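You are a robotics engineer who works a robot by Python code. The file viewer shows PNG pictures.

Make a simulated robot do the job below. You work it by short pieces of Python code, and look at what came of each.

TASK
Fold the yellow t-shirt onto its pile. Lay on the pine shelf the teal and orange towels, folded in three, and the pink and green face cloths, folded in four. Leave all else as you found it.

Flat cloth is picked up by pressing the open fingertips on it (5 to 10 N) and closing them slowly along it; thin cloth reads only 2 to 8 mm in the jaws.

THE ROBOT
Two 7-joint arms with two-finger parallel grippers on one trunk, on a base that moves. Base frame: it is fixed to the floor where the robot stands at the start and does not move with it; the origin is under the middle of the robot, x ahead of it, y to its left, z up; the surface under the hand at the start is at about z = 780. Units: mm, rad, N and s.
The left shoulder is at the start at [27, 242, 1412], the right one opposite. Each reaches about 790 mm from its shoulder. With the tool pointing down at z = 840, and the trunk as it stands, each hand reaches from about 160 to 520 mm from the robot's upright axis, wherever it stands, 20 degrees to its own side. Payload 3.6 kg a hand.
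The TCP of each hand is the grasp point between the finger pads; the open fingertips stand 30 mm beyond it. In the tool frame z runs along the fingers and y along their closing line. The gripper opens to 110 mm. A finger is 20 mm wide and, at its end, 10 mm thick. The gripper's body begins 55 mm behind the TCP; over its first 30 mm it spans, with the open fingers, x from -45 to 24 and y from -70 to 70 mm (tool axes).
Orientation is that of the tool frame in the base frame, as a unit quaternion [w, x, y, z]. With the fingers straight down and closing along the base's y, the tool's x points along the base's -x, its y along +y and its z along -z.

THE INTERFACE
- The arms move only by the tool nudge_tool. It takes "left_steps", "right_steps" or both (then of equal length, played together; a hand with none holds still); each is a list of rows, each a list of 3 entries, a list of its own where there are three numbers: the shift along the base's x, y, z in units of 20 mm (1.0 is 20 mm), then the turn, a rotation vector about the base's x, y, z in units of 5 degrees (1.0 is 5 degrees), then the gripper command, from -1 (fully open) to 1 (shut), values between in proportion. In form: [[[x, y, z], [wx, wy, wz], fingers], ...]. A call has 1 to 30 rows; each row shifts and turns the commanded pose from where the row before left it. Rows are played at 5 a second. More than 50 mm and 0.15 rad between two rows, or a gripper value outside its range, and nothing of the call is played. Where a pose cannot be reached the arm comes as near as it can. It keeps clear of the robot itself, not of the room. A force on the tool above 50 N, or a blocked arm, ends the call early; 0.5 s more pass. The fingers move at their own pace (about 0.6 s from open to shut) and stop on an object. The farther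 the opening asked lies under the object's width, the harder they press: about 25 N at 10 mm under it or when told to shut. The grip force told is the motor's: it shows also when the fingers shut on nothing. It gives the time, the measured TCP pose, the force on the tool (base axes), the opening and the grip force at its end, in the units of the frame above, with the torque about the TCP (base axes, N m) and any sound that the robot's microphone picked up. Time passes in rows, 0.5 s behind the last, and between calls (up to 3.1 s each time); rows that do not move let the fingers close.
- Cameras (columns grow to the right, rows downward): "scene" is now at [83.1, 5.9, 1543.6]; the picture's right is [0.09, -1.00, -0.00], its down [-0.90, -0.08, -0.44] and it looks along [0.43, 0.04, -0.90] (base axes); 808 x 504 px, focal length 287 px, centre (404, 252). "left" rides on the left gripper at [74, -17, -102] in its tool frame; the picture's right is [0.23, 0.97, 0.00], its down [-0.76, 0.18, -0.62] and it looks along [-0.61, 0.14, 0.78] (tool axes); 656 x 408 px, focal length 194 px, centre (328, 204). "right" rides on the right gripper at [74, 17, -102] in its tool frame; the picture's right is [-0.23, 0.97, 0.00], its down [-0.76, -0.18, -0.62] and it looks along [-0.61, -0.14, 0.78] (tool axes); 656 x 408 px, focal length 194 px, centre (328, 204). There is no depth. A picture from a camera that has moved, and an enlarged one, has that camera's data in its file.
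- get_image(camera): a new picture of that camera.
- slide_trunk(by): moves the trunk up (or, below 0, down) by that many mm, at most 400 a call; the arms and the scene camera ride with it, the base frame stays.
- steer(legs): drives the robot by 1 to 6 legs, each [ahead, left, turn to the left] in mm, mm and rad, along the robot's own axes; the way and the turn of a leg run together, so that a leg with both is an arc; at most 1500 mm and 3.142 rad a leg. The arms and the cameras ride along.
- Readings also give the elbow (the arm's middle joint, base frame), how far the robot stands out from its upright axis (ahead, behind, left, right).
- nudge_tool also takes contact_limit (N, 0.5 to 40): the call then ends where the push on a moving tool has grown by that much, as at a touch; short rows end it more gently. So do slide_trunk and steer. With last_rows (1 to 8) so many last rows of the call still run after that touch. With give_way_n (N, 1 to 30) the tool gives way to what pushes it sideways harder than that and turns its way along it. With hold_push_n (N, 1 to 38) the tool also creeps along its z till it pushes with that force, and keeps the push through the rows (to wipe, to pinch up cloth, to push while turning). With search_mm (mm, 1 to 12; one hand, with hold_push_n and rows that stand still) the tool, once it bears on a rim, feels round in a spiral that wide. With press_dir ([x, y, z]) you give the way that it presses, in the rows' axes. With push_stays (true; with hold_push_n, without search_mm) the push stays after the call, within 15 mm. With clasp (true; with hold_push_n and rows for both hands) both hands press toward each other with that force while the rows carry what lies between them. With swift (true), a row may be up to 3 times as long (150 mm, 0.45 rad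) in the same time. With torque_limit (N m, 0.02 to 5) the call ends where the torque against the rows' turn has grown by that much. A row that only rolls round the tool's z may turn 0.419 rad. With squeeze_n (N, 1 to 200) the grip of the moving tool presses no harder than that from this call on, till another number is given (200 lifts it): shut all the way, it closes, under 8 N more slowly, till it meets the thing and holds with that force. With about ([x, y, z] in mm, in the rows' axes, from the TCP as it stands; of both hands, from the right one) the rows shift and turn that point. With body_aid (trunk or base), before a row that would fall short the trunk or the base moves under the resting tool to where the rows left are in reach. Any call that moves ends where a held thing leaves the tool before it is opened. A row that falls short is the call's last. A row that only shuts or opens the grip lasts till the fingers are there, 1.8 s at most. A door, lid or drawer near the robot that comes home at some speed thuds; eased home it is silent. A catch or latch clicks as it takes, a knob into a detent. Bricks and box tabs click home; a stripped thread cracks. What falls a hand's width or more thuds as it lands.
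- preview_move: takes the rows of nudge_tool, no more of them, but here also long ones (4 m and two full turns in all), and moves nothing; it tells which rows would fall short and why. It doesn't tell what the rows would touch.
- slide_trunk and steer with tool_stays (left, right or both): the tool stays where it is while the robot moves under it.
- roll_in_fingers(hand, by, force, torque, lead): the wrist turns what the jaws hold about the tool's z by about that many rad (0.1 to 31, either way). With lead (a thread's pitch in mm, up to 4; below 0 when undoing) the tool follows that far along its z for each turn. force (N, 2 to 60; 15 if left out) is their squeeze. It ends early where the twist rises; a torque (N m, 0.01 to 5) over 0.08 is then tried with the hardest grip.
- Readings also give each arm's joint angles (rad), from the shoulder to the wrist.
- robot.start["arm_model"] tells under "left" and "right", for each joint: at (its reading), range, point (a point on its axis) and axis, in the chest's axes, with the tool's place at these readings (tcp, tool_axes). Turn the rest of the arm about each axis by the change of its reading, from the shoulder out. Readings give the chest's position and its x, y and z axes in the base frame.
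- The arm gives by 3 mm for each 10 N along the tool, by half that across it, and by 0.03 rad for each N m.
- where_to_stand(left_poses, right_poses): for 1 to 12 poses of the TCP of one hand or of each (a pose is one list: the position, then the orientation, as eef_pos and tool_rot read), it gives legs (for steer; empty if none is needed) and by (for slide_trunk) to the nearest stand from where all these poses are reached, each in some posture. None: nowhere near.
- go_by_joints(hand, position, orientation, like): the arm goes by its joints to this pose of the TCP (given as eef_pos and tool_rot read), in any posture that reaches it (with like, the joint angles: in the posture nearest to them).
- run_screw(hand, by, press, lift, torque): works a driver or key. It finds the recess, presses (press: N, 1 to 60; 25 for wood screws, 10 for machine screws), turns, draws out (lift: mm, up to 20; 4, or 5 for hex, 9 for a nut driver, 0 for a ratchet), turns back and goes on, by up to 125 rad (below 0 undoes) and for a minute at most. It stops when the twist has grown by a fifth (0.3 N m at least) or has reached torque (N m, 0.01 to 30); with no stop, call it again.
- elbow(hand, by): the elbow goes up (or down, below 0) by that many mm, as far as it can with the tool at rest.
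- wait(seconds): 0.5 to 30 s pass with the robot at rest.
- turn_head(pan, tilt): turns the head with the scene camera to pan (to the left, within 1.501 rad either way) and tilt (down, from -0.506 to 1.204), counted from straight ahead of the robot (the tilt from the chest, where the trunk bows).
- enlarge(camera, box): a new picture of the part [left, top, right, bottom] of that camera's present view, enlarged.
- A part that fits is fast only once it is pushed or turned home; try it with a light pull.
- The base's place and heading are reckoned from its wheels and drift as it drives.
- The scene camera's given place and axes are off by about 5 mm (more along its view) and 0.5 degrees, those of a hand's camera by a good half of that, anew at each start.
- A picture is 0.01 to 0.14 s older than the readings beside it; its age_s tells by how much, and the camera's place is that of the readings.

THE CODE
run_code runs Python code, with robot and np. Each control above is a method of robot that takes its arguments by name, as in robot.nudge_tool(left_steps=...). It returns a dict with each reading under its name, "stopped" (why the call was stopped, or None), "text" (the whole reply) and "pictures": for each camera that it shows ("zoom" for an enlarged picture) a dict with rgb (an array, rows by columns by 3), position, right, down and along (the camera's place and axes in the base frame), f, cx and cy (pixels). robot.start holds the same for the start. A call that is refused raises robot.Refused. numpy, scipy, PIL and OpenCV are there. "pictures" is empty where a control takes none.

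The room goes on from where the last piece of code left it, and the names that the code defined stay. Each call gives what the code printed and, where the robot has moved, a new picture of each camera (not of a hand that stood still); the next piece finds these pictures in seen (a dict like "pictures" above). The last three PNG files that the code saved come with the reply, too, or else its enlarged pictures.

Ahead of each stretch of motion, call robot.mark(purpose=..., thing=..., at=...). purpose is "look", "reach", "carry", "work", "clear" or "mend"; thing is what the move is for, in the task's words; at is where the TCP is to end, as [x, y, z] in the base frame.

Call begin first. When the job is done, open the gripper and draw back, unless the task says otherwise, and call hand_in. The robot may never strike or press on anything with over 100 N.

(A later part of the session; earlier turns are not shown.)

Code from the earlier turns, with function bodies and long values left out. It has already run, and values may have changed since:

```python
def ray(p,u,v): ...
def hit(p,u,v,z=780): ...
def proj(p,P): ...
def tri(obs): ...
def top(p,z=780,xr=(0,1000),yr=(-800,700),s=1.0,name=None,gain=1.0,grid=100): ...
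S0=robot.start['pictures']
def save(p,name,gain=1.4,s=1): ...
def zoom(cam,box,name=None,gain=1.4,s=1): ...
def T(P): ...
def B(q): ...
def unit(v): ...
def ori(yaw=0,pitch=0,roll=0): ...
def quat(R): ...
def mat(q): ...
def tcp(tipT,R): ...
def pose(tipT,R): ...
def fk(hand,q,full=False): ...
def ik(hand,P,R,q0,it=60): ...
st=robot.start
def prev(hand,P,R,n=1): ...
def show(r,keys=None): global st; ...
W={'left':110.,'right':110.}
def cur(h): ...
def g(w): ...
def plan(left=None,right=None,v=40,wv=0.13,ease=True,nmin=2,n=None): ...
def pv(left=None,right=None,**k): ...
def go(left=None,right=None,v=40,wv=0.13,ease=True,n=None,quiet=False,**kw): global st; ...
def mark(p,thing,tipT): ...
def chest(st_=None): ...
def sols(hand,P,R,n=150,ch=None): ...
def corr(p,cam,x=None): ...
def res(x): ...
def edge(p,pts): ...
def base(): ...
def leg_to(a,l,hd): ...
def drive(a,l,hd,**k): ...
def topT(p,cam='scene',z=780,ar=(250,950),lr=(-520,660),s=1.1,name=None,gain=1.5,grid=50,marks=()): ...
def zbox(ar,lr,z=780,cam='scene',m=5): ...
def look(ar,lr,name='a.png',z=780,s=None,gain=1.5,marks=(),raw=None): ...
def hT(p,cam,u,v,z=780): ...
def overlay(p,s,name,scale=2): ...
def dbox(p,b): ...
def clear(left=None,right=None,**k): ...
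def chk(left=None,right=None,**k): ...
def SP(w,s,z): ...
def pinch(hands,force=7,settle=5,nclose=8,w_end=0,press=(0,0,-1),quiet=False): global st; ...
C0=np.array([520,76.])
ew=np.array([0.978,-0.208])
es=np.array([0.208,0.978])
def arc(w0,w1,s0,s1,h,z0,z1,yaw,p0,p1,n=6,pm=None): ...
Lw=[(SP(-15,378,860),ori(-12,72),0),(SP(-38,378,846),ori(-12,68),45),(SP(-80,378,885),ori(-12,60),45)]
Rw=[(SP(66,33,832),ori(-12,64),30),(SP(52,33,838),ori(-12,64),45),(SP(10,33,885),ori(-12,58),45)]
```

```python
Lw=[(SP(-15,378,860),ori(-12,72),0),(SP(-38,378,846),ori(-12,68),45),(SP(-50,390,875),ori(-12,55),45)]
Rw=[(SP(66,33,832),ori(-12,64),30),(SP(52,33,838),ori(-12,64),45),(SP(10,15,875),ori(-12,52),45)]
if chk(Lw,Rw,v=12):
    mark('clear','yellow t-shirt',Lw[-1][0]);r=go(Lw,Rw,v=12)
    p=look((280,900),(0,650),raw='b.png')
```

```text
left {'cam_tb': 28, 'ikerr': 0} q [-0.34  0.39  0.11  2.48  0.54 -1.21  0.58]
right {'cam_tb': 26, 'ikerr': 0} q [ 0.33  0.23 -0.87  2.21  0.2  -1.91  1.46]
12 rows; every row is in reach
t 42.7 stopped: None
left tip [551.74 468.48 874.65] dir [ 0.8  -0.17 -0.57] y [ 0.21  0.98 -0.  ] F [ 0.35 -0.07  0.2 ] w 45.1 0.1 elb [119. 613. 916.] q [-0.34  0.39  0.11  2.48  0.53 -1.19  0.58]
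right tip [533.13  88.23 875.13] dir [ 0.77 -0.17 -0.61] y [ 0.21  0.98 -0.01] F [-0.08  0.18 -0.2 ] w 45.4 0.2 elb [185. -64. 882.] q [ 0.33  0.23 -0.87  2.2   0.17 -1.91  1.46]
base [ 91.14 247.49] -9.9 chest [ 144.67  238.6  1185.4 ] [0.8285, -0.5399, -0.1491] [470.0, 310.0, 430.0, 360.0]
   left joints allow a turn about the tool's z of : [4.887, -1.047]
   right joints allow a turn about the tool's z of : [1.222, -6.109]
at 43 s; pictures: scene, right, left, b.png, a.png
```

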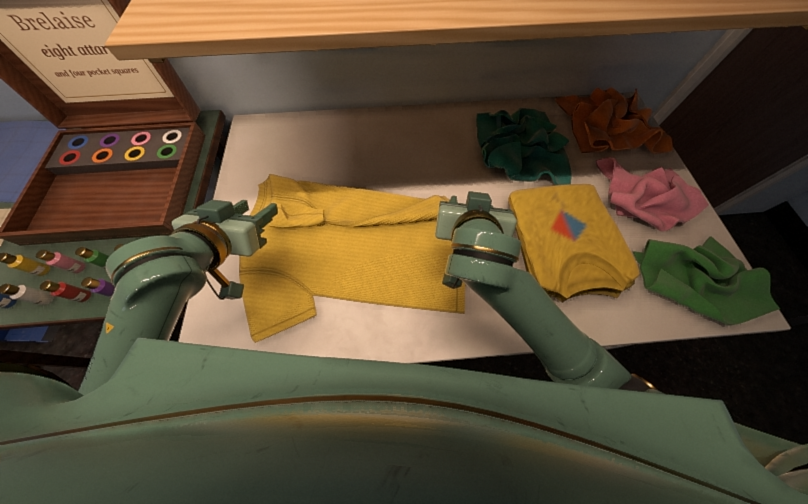

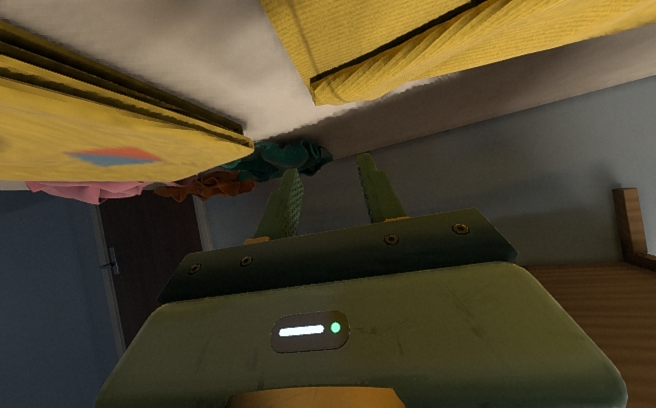

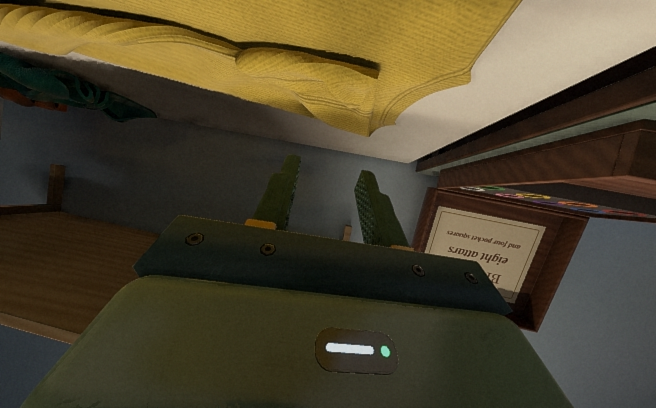

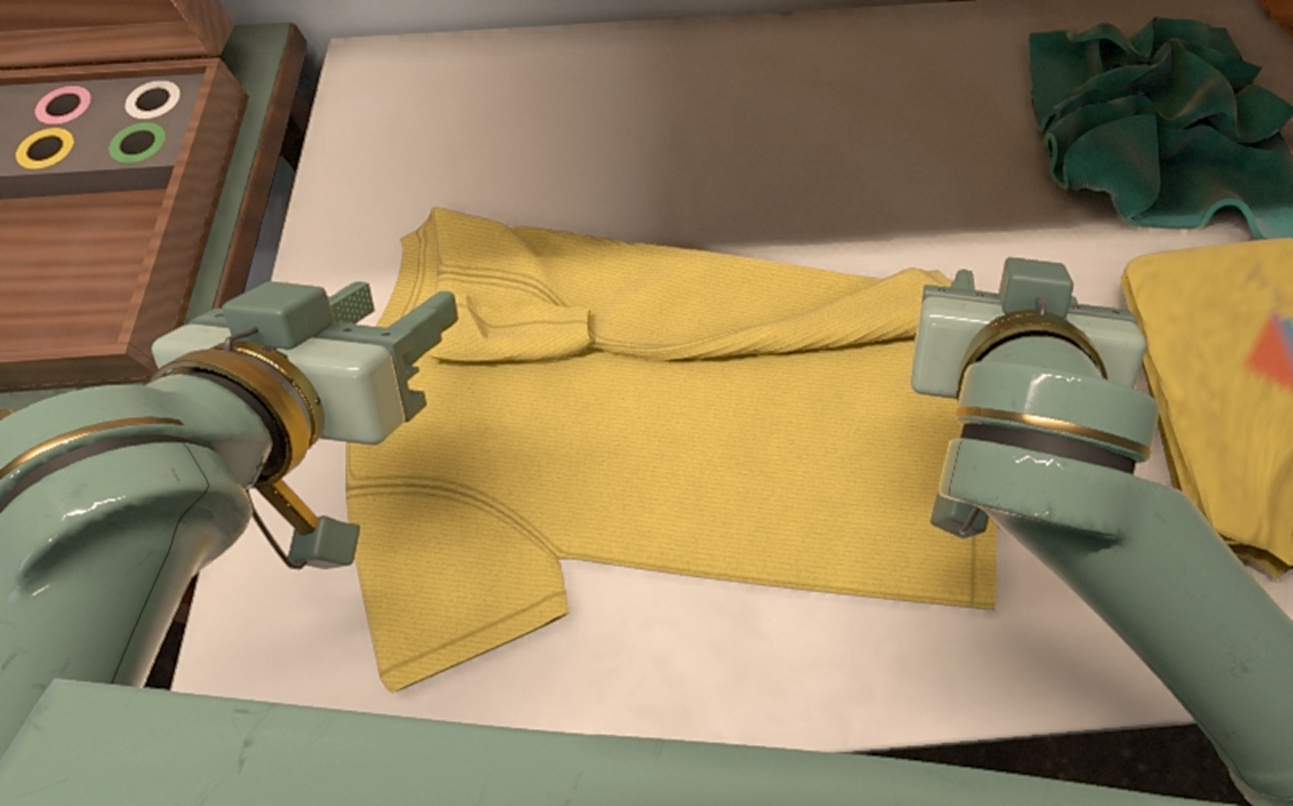

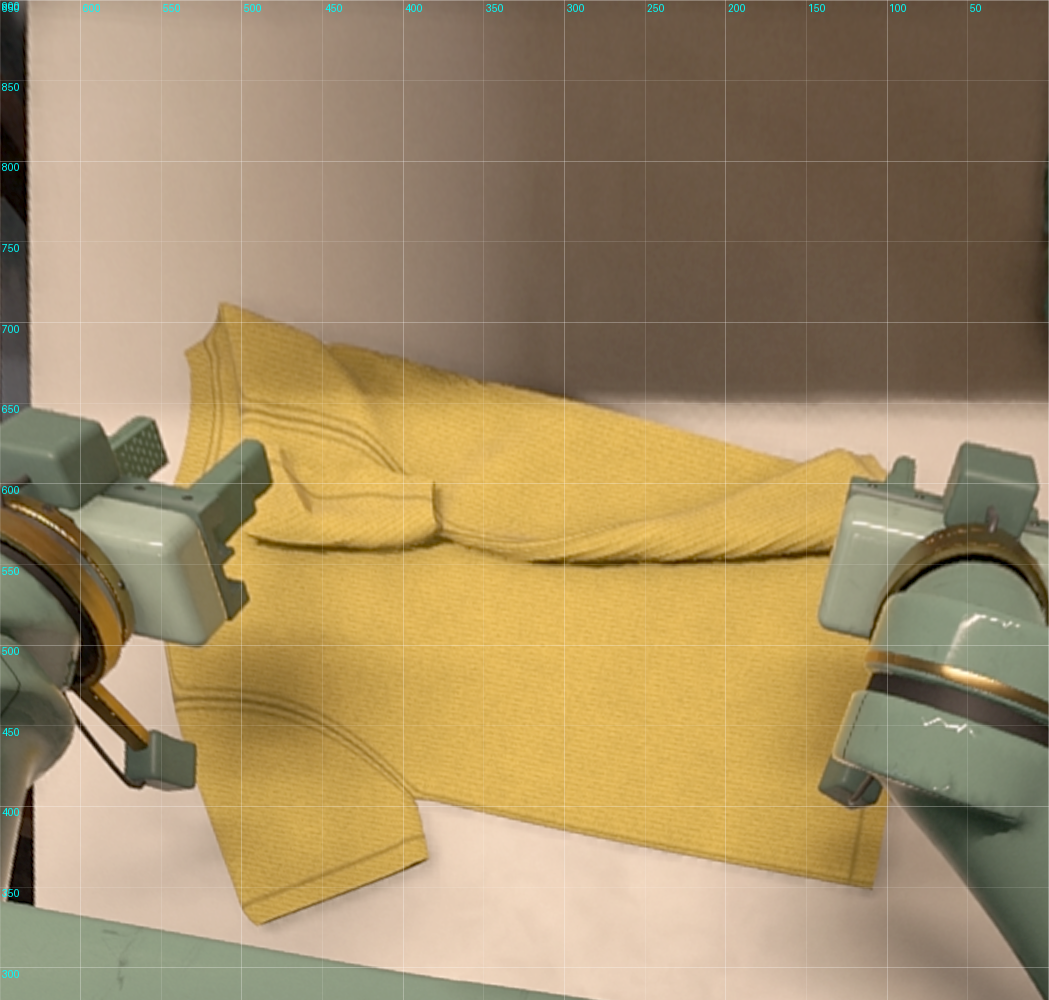

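```python
ra=zoom('right',[280,10,480,130],'a.png',1.3,2)
rb=zoom('right',[0,20,280,210],'b.png',1.5,2)
sa=zoom('scene',[340,170,500,270],'c.png',1.2,1.6)
```

```text
at 43 s; pictures: a.png, b.png, c.png
```

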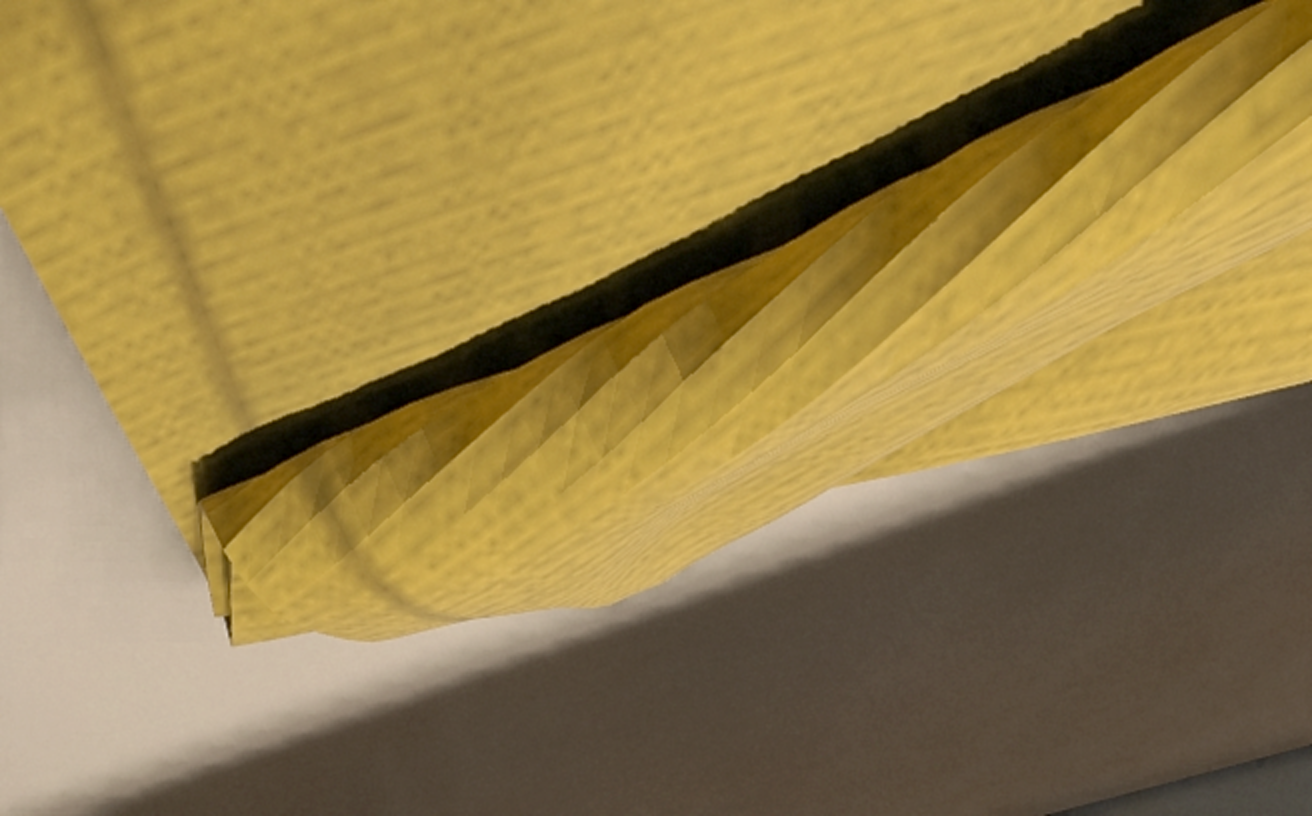

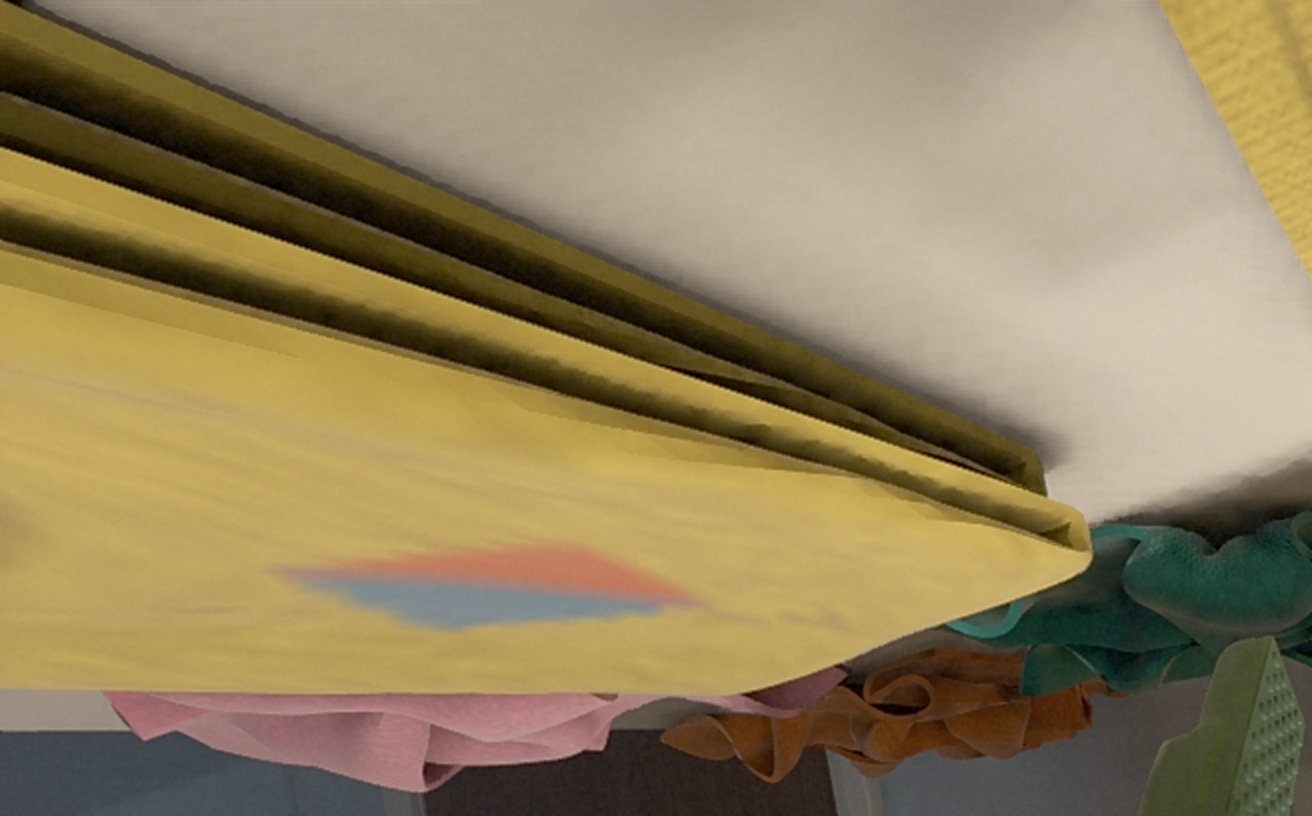

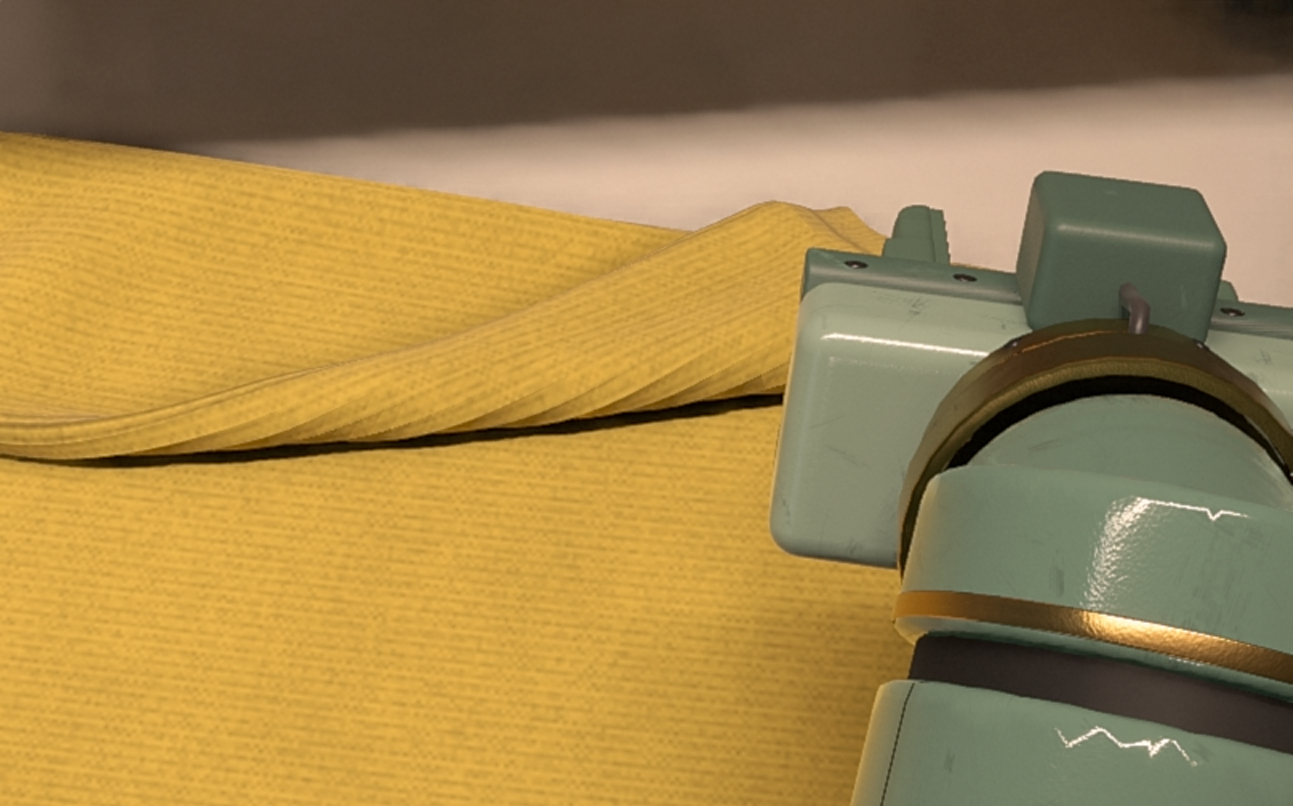

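```python
def triT(*o):
    X,e=tri([(corr(p,c),u,v) for c,p,u,v in o]);return T(X),np.round(e,1)
def WS(P): d=np.asarray(P)[:2]-C0;return np.array([d@ew,d@es,P[2]])
for a_,b_ in(((772,202),(600,607)),((847,207),(375,641)),((690,232),(830,487))):
    X,e=triT(('scene',sa,a_[0]/1.6,a_[1]/1.6),('right',ra,b_[0]/2,b_[1]/2));print(X,e,WS(X))
sb=zoom('scene',[490,170,660,310],'a.png',1.3,1.6)
print(WS(hT(ra,'right',195/2,462/2,784)),WS(hT(ra,'right',212/2,615/2,790)),WS(hT(ra,'right',232/2,645/2,800)))
print(hT(rb,'right',1040/2,450/2,782))
```

```text
[609.82 129.51 796.36] [3. 3.] [ 76.71  71.01 796.36]
[610.17  99.23 788.98] [11.5 11.5] [ 83.35  41.48 788.98]
[597.96 159.46 798.4 ] [3.4 3.4] [ 58.88  97.84 798.4 ]
[ 32.38  10.48 784.  ] [ 61.43   5.08 790.  ] [ 52.56   8.51 800.  ]
[586.15 -32.95 782.  ]
at 43 s; pictures: a.png
```

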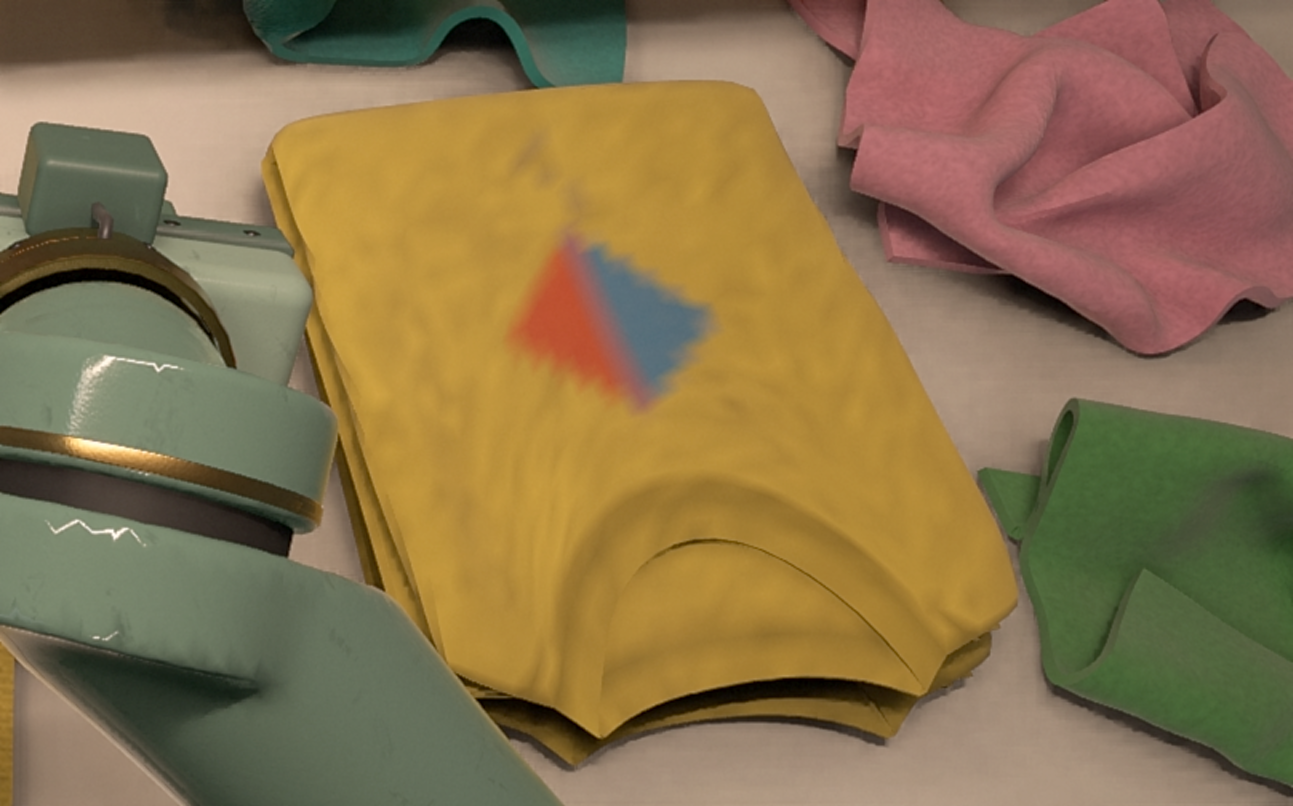

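```python
for a_,b_ in(((570,236),(703,603)),((643,408),(270,570)),((510,340),(580,543)),((712,318),(452,630))):
    print(triT(('scene',sb,a_[0]/1.6,a_[1]/1.6),('right',rb,b_[0]/2,b_[1]/2)))
topT(sb,'scene',820,(320,660),(-280,20),3,'a.png',1.3)
```

```text
(array([ 538.01, -118.27,  813.53]), array([1.3, 1.3]))
(array([ 464.55, -119.01,  817.5 ]), array([0.4, 0.4]))
(array([496.11, -83.67, 814.87]), array([0.5, 0.5]))
(array([ 500.52, -155.22,  816.21]), array([2.2, 2.2]))
at 43 s; pictures: a.png
```

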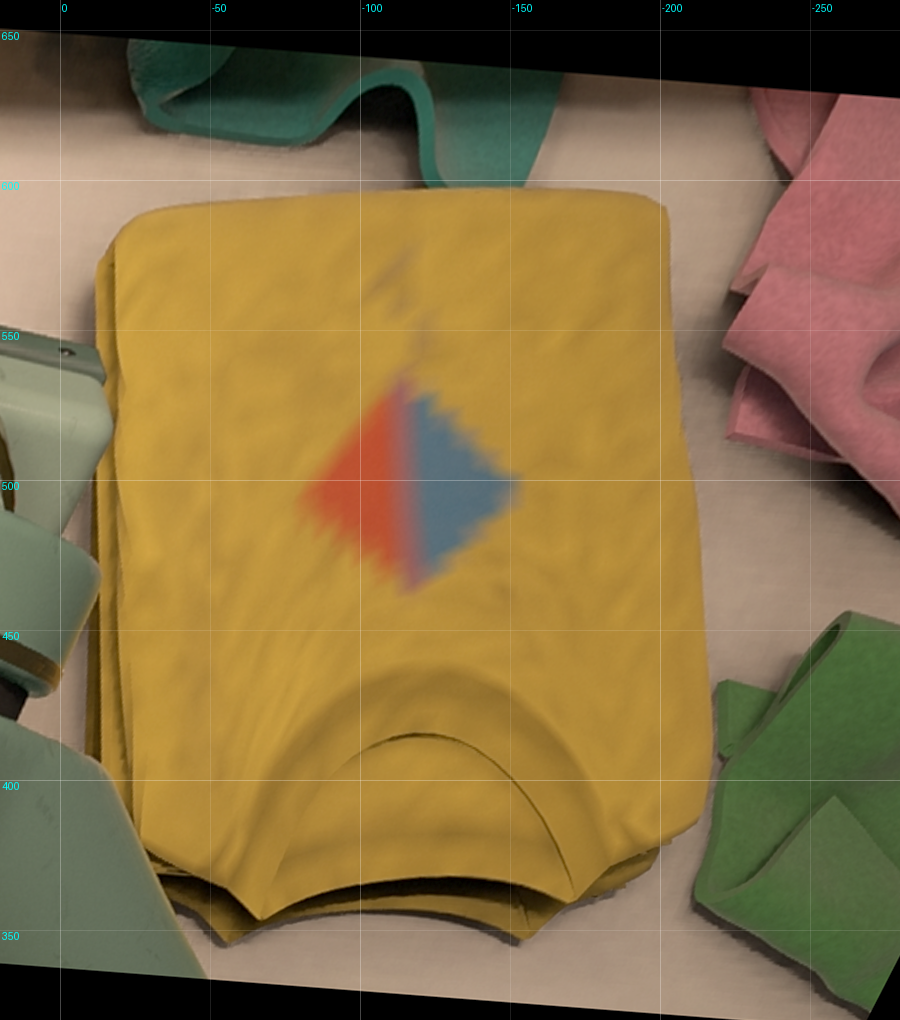

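```python
Rw=[(SP(70,55,842),ori(-12,28),0),(SP(106,60,812),ori(-12,16),0),(SP(100,62,794),ori(-12,10),0),(SP(60,62,795),ori(-12,5),0),(SP(20,62,796),ori(-12,5),0),(SP(-22,62,795),ori(-12,10),0),(SP(-50,55,850),ori(-12,25),0)]
if chk(None,Rw,v=20):
    mark('mend','yellow t-shirt',Rw[-1][0]);r=go(None,Rw,v=20)
    p=look((280,900),(0,650),raw='b.png')
```

```text
right {'wrist_sh': 31, 'arm_sh': 39, 'elb_tb': 57, 'ikerr': 0} q [ 0.22 -0.17 -0.67  2.13  0.58 -2.48  1.46]
19 rows; every row is in reach
t 47.0 stopped: None
left tip [551.74 468.48 874.45] dir [ 0.8  -0.17 -0.57] y [ 0.21  0.98 -0.  ] F [0.54 0.01 0.1 ] w 45.1 0.1 elb [119. 613. 916.] q [-0.34  0.39  0.11  2.48  0.54 -1.19  0.58]
right tip [482.34 140.1  849.62] dir [ 0.41 -0.08 -0.91] y [0.21 0.98 0.01] F [0.18 0.08 0.4 ] w 0.0 19.5 elb [193.  33. 879.] q [ 0.29 -0.09 -0.72  2.14  0.75 -2.57  1.64]
base [ 91.14 247.49] -9.9 chest [ 144.9   238.58 1185.  ] [0.8284, -0.5398, -0.1495] [420.0, 310.0, 430.0, 300.0]
   right joints allow a turn about the tool's z of : [0.0, -5.411]
at 47 s; pictures: scene, right, b.png, a.png
```

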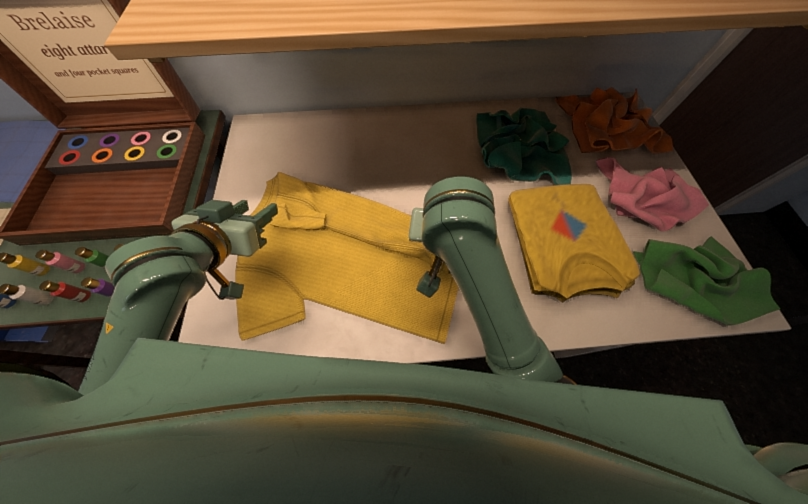

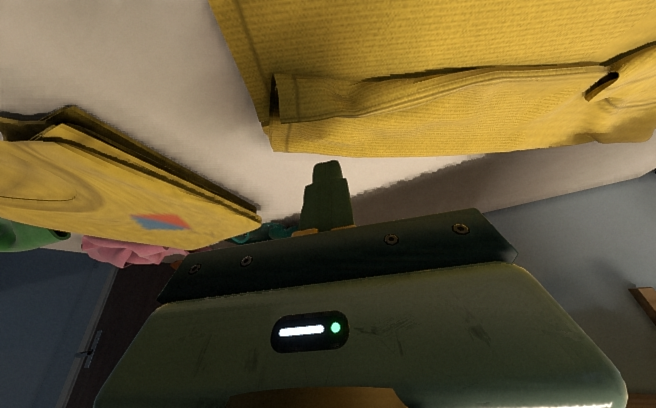

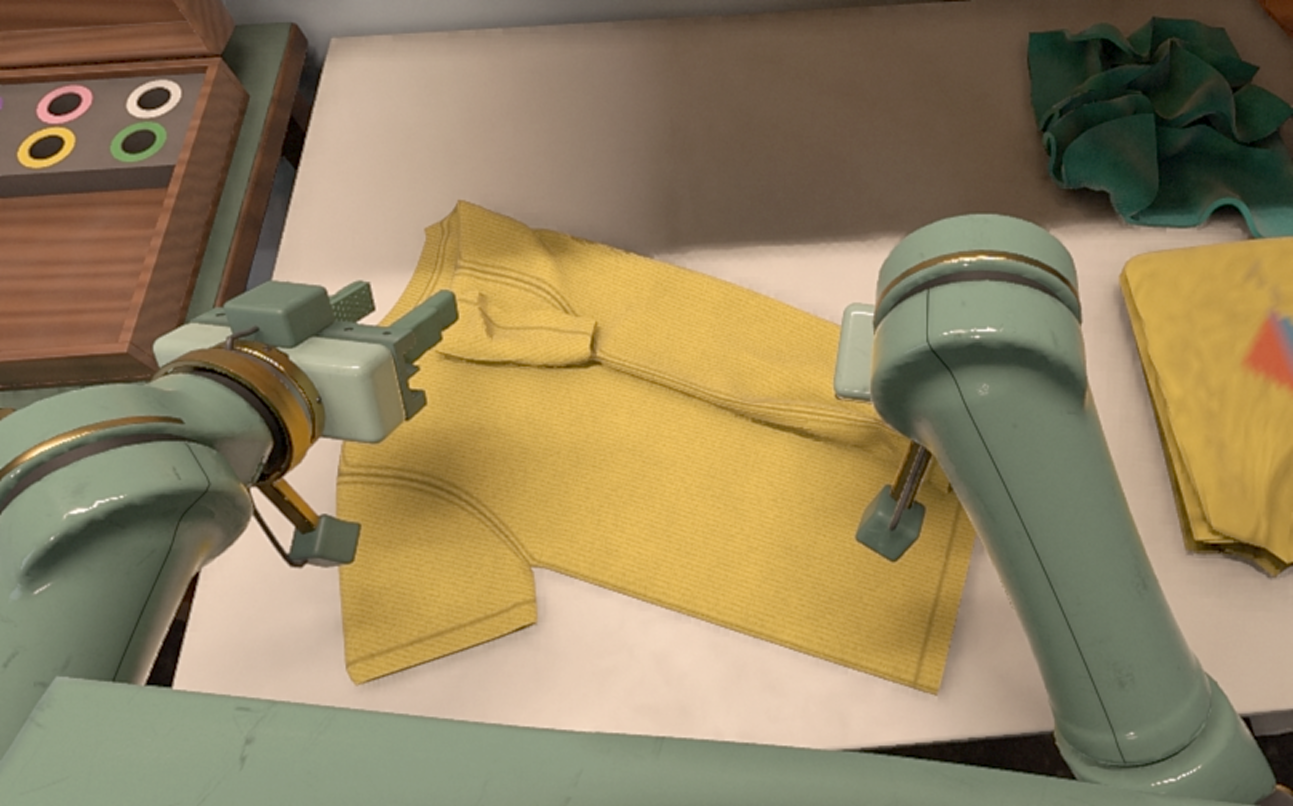

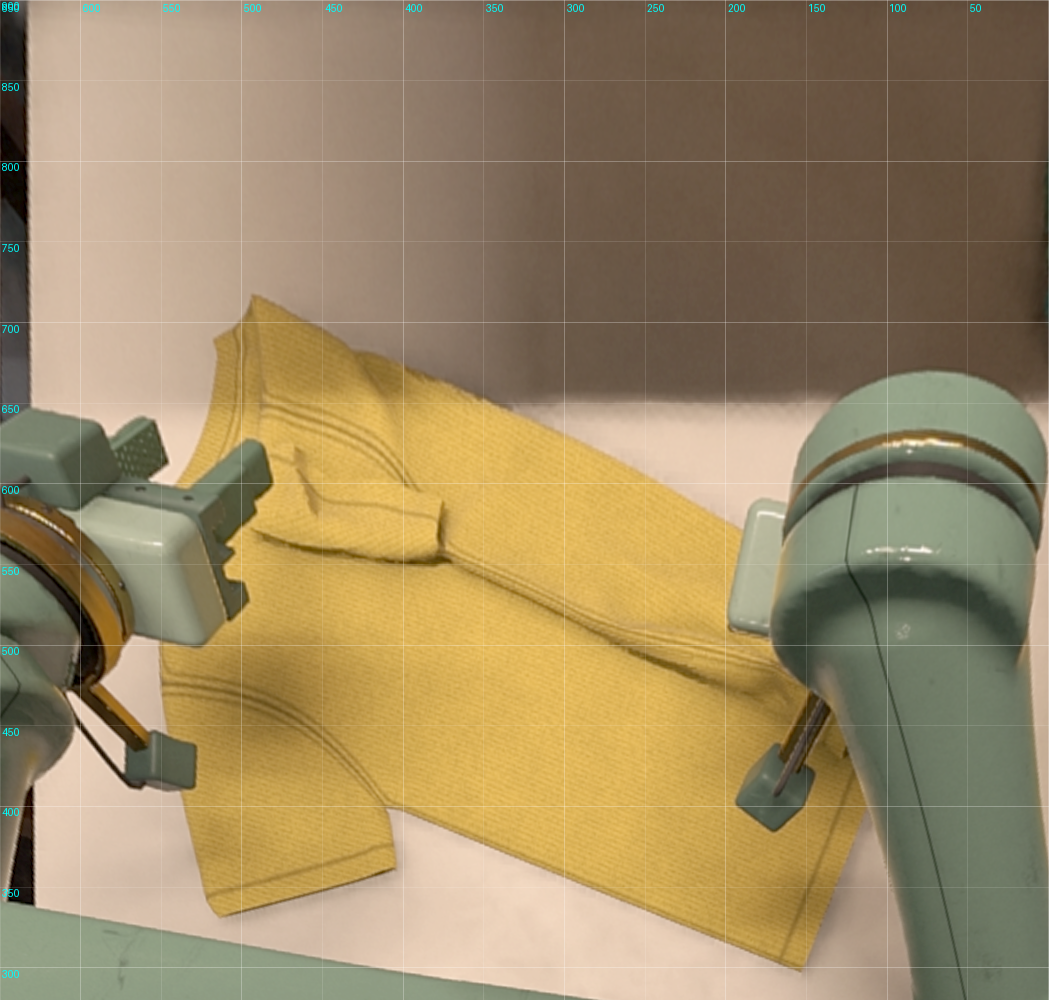

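```python
print([hT(S0['scene'],'scene',u,v,0) for u,v in((108,343),(25,282),(150,225))])
mark('reach','yellow t-shirt',(353,496,785))
r=drive(-30,310,0)
r=robot.slide_trunk(by=140,tool_stays='both');show(r)
p=look((250,800),(0,650))
```

```text
[array([-480.96, 1486.33,    0.  ]), array([-486.47, 2190.43,    0.  ]), array([ 115.47, 1871.59,    0.  ])]
t 49.7 stopped: None
left tip [384.95 608.15 874.03] dir [ 0.82 -0.03 -0.57] y [ 0.03  1.   -0.  ] F [ 0.49 -0.12  0.2 ] w 45.1 0.0 elb [-67. 674. 915.] q [-0.34  0.39  0.11  2.48  0.54 -1.19  0.58]
right tip [373.96 273.29 849.84] dir [ 0.42 -0.01 -0.91] y [0.03 1.   0.  ] F [0.  0.  0.4] w 0.0 19.4 elb [123. 102. 881.] q [ 0.34 -0.04 -0.76  2.13  0.86 -2.62  1.76]
base [-31.07 310.44] 0.1 chest [  24.63  310.51 1184.6 ] [0.9102, -0.3861, -0.1499] [420.0, 300.0, 430.0, 300.0]
t 52.4 stopped: None
left tip [384.74 608.38 873.63] dir [ 0.82 -0.03 -0.57] y [ 0.03  1.   -0.  ] F [0.63 0.05 0.1 ] w 45.1 0.1 elb [ -81.  648. 1039.] q [-0.35  0.32 -0.03  1.96  0.28 -0.67  0.38]
right tip [373.85 273.   849.5 ] dir [ 0.42 -0.01 -0.91] y [0.03 1.   0.  ] F [0.09 0.04 0.4 ] w 0.0 19.1 elb [ 133.   28. 1038.] q [ 0.41  0.21 -1.05  1.71  0.6  -1.81  1.66]
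base [-31.07 310.44] 0.1 chest [ -10.39  310.85 1324.2 ] [0.9193, -0.39, -0.0528] [420.0, 300.0, 400.0, 350.0]
at 52 s; pictures: scene, right, left, a.png
```

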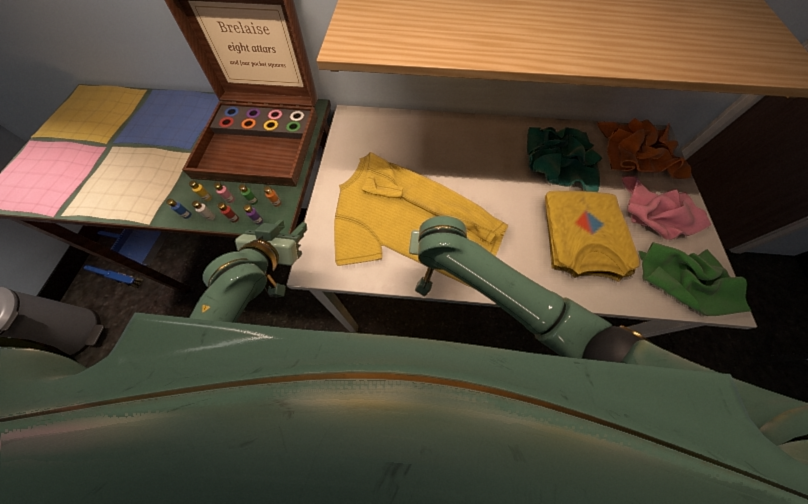

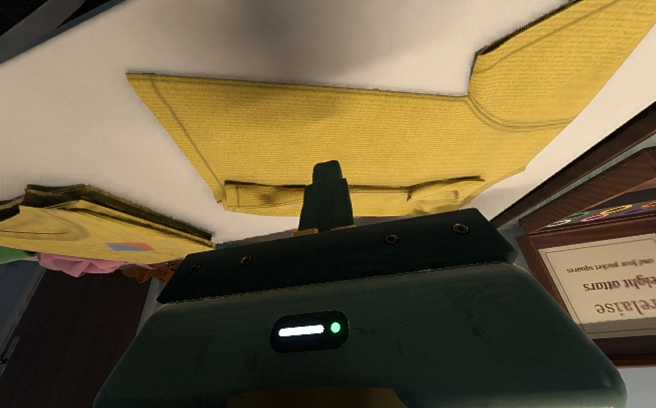

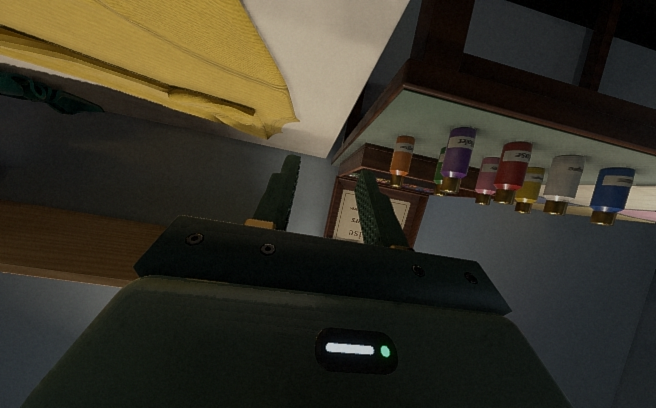

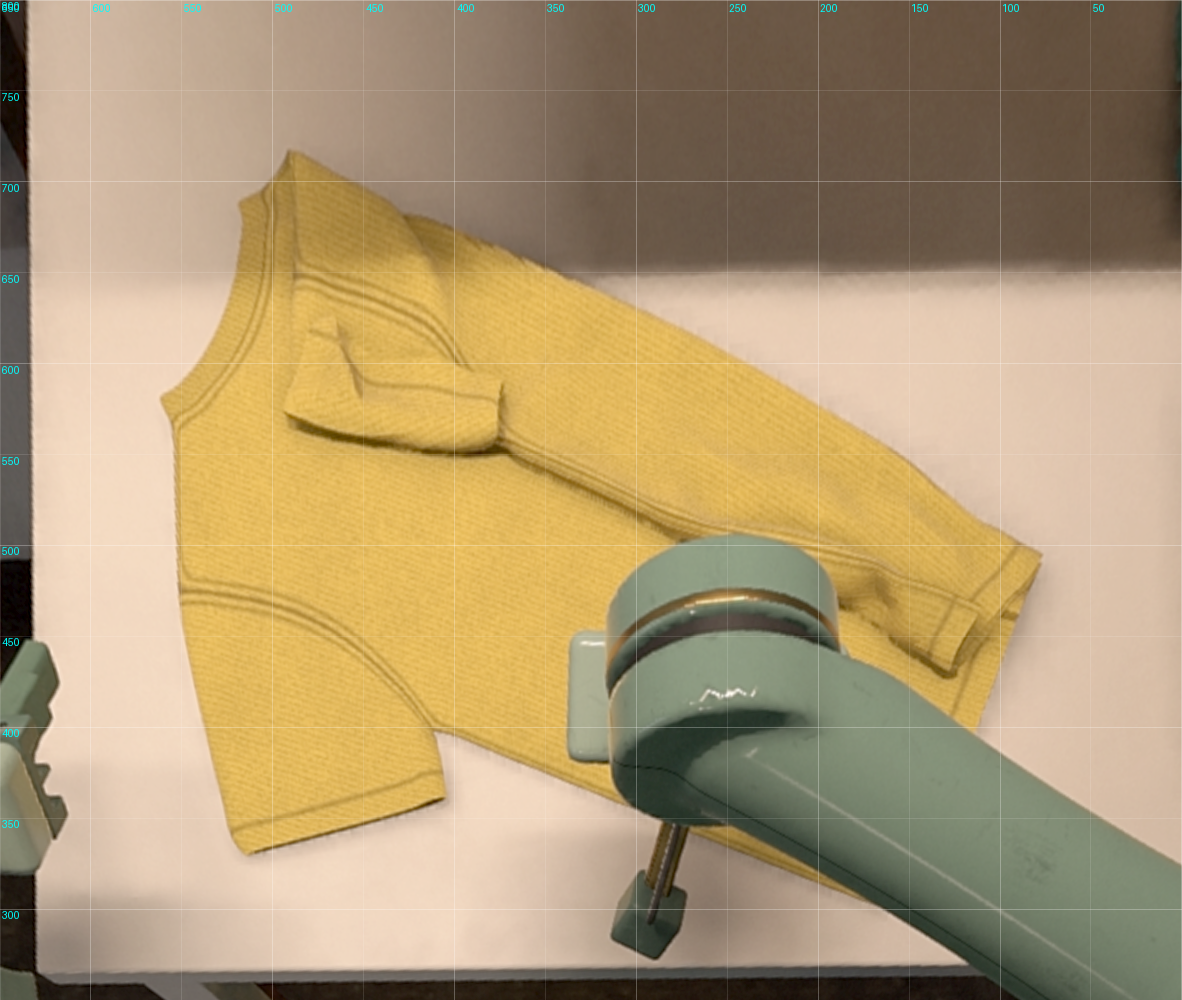

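```python
Lw=[((360,530,850),ori(-40,20),28),((351,496,800),ori(-74,0),28)]
Rw=[((335,200,838),ori(38,8),28),((320,167,800),ori(68,0),28)]
if chk(Lw,Rw):
    r=go(Lw,Rw)
    topT(seen['right'],'right',783,(260,400),(90,230),5,'a.png',1.4,grid=20,marks=[(307,172),(333,162)])
    topT(seen['left'],'left',783,(290,430),(430,570),5,'b.png',1.4,grid=20,marks=[(337.5,492),(364.5,500)])
```

```text
left {'ikerr': 0} q [ 0.37  0.44 -0.75  1.6   1.13 -1.87 -0.01]
right {'ikerr': 0} q [ 0.58  0.53 -1.2   1.67  1.21 -1.71  0.37]
14 rows; every row is in reach
t 55.6 stopped: None
left tip [350.58 496.28 801.  ] dir [ 0.  0. -1.] y [0.96 0.28 0.  ] F [-0.26  0.11  0.2 ] w 27.0 0.0 elb [ 118.  668. 1054.] q [ 0.36  0.44 -0.76  1.61  1.13 -1.87  0.  ]
right tip [319.74 167.02 800.5 ] dir [-0.01 -0.01 -1.  ] y [-0.93  0.38  0.  ] F [0.28 0.12 0.4 ] w 27.9 0.1 elb [ 160.  -64. 1083.] q [ 0.57  0.53 -1.18  1.67  1.22 -1.73  0.38]
base [-31.07 310.44] 0.1 chest [ -10.25  310.8  1324.2 ] [0.9193, -0.3899, -0.0529] [440.0, 300.0, 440.0, 450.0]
   left joints allow a turn about the tool's z of : [3.142, -2.793]
   right joints allow a turn about the tool's z of : [3.142, -3.491]
at 56 s; pictures: scene, right, left, a.png, b.png
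```

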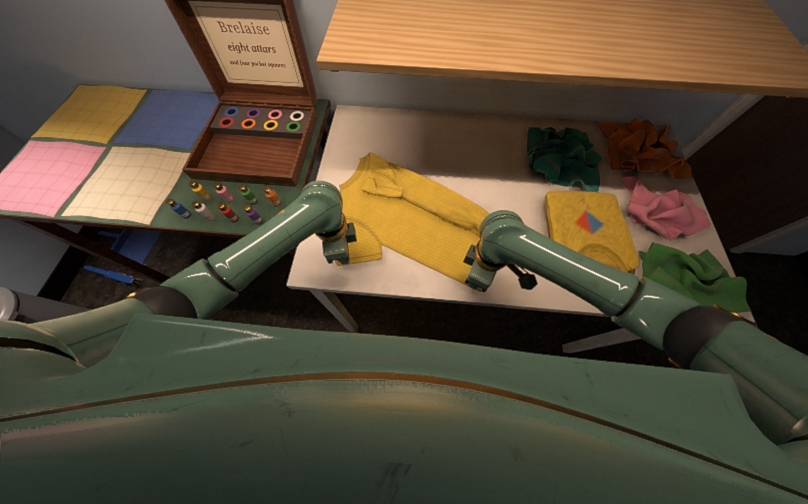

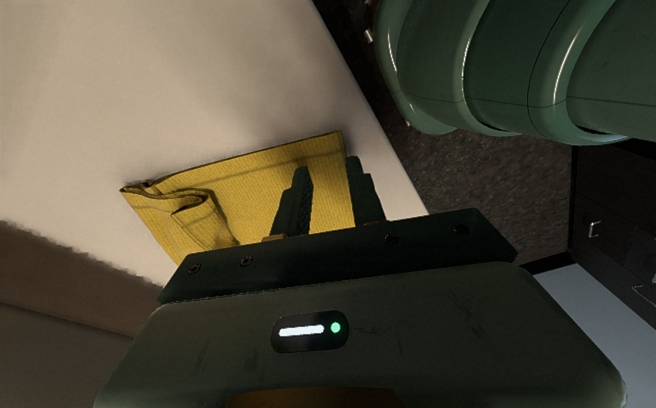

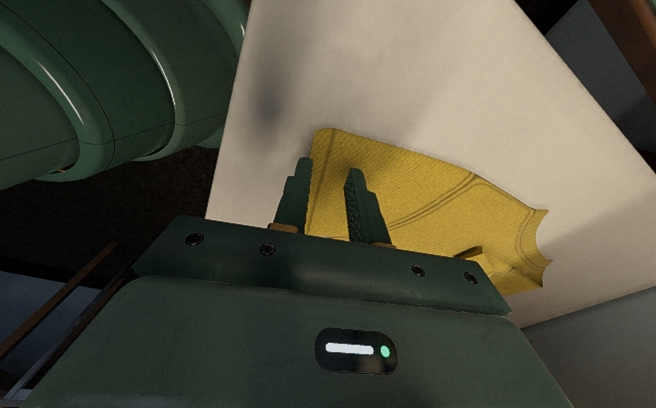

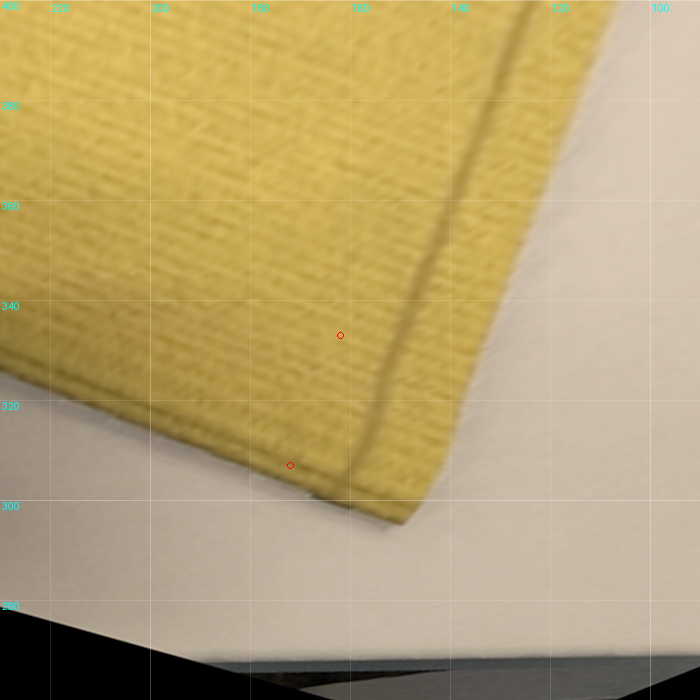

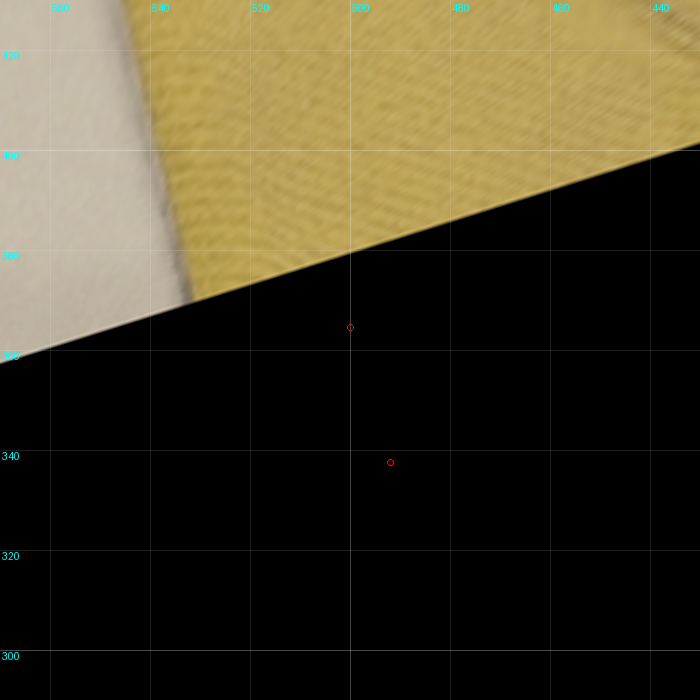

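```python
def img(c): return robot.get_image(camera=c)['pictures'][c]
def fingers(h,w=None):
    t,R=cur(h);w=W[h] if w is None else w;y=T(R[:,1]);x=T(R[:,0])
    return [t+s*y*d+x*e for s in(-1,1) for d in(w/2,w/2+10) for e in(-7,7)]
def handtop(h,name,z=783,r=70,gain=1.4):
    t,R=cur(h);topT(img(h),h,z,(t[0]-r,t[0]+r),(t[1]-r,t[1]+r),350/r,name,gain,grid=20,marks=fingers(h))
handtop('right','a.png');handtop('left','b.png')
```

```text
at 56 s; pictures: a.png, b.png
```

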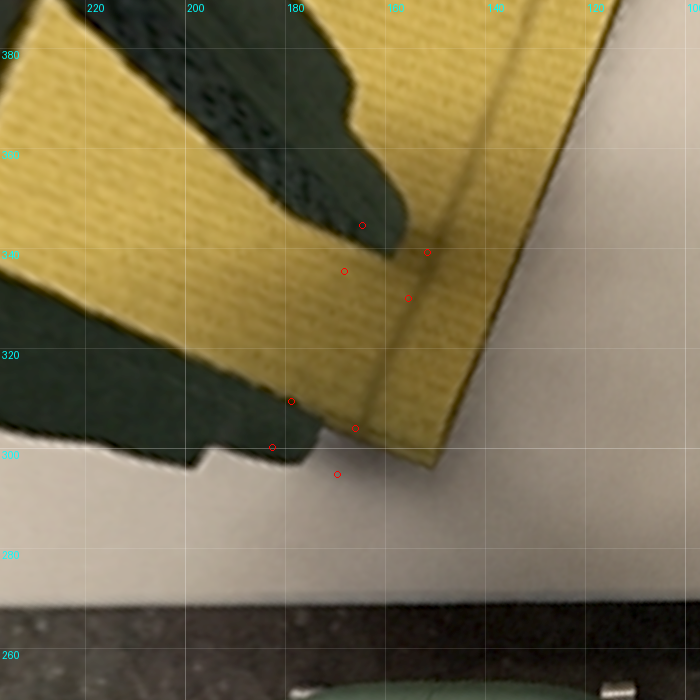

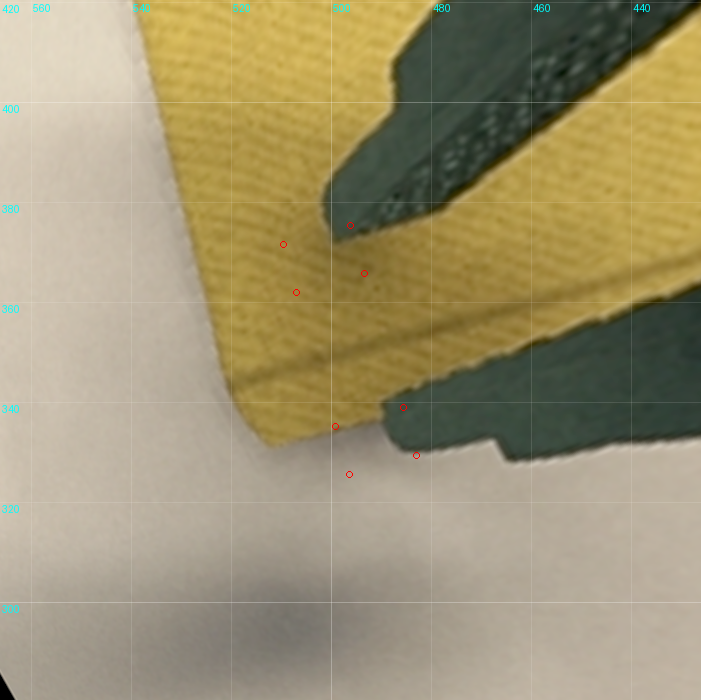

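```python
def pinch(hands,force=7,settle=4,step=5,press=(0,0,-1),quiet=False):
    global st
    rows={};n=max(1,int(np.ceil((max(W[h] for h in hands)-13)/step)))
    for h in hands:
        ws=[W[h]]*settle+list(np.linspace(W[h],13,n+1)[1:])+[0,0]
        rows[h+'_steps']=[[[0,0,0],[0,0,0],g(w)] for w in ws];W[h]=0
    r=robot.nudge_tool(**rows,hold_push_n=force,press_dir=[float(x) for x in B(np.array(press,float))]);st=r
    if not quiet:show(r)
    return r
r=go([((354,497,783),None,28)],[((322.5,166,787),None,28)],v=15,quiet=True)
r=pinch(['left','right'])
zoom('left',[230,90,430,220],'a.png',1.5,1.4);zoom('right',[230,90,430,220],'b.png',1.5,1.4);
p=look((250,800),(0,650),name='c.png')
```

```text
t 63.8 stopped: None
left tip [354.51 496.   781.  ] dir [ 0.  0. -1.] y [0.96 0.28 0.  ] F [0.04 0.67 9.4 ] w 3.8 24.7 elb [ 121.  661. 1052.] q [ 0.37  0.42 -0.77  1.52  1.07 -1.78 -0.07]
right tip [323.34 166.09 782.8 ] dir [ 0.   -0.01 -1.  ] y [-0.93  0.37 -0.  ] F [ 1.1  -0.29  6.1 ] w 2.7 5.3 elb [ 158.  -58. 1078.] q [ 0.56  0.5  -1.19  1.6   1.17 -1.67  0.32]
base [-31.07 310.44] 0.1 chest [ -10.86  310.43 1324.3 ] [0.9194, -0.3899, -0.0523] [450.0, 300.0, 430.0, 440.0]
   left_mean force : [-0.15, -0.32, 6.68]
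   right_mean force : [0.65, -0.66, 6.47]
   left joints allow a turn about the tool's z of : [3.142, -2.967]
   right joints allow a turn about the tool's z of : [3.142, -3.491]
at 64 s; pictures: scene, right, left, a.png, b.png, c.png
```

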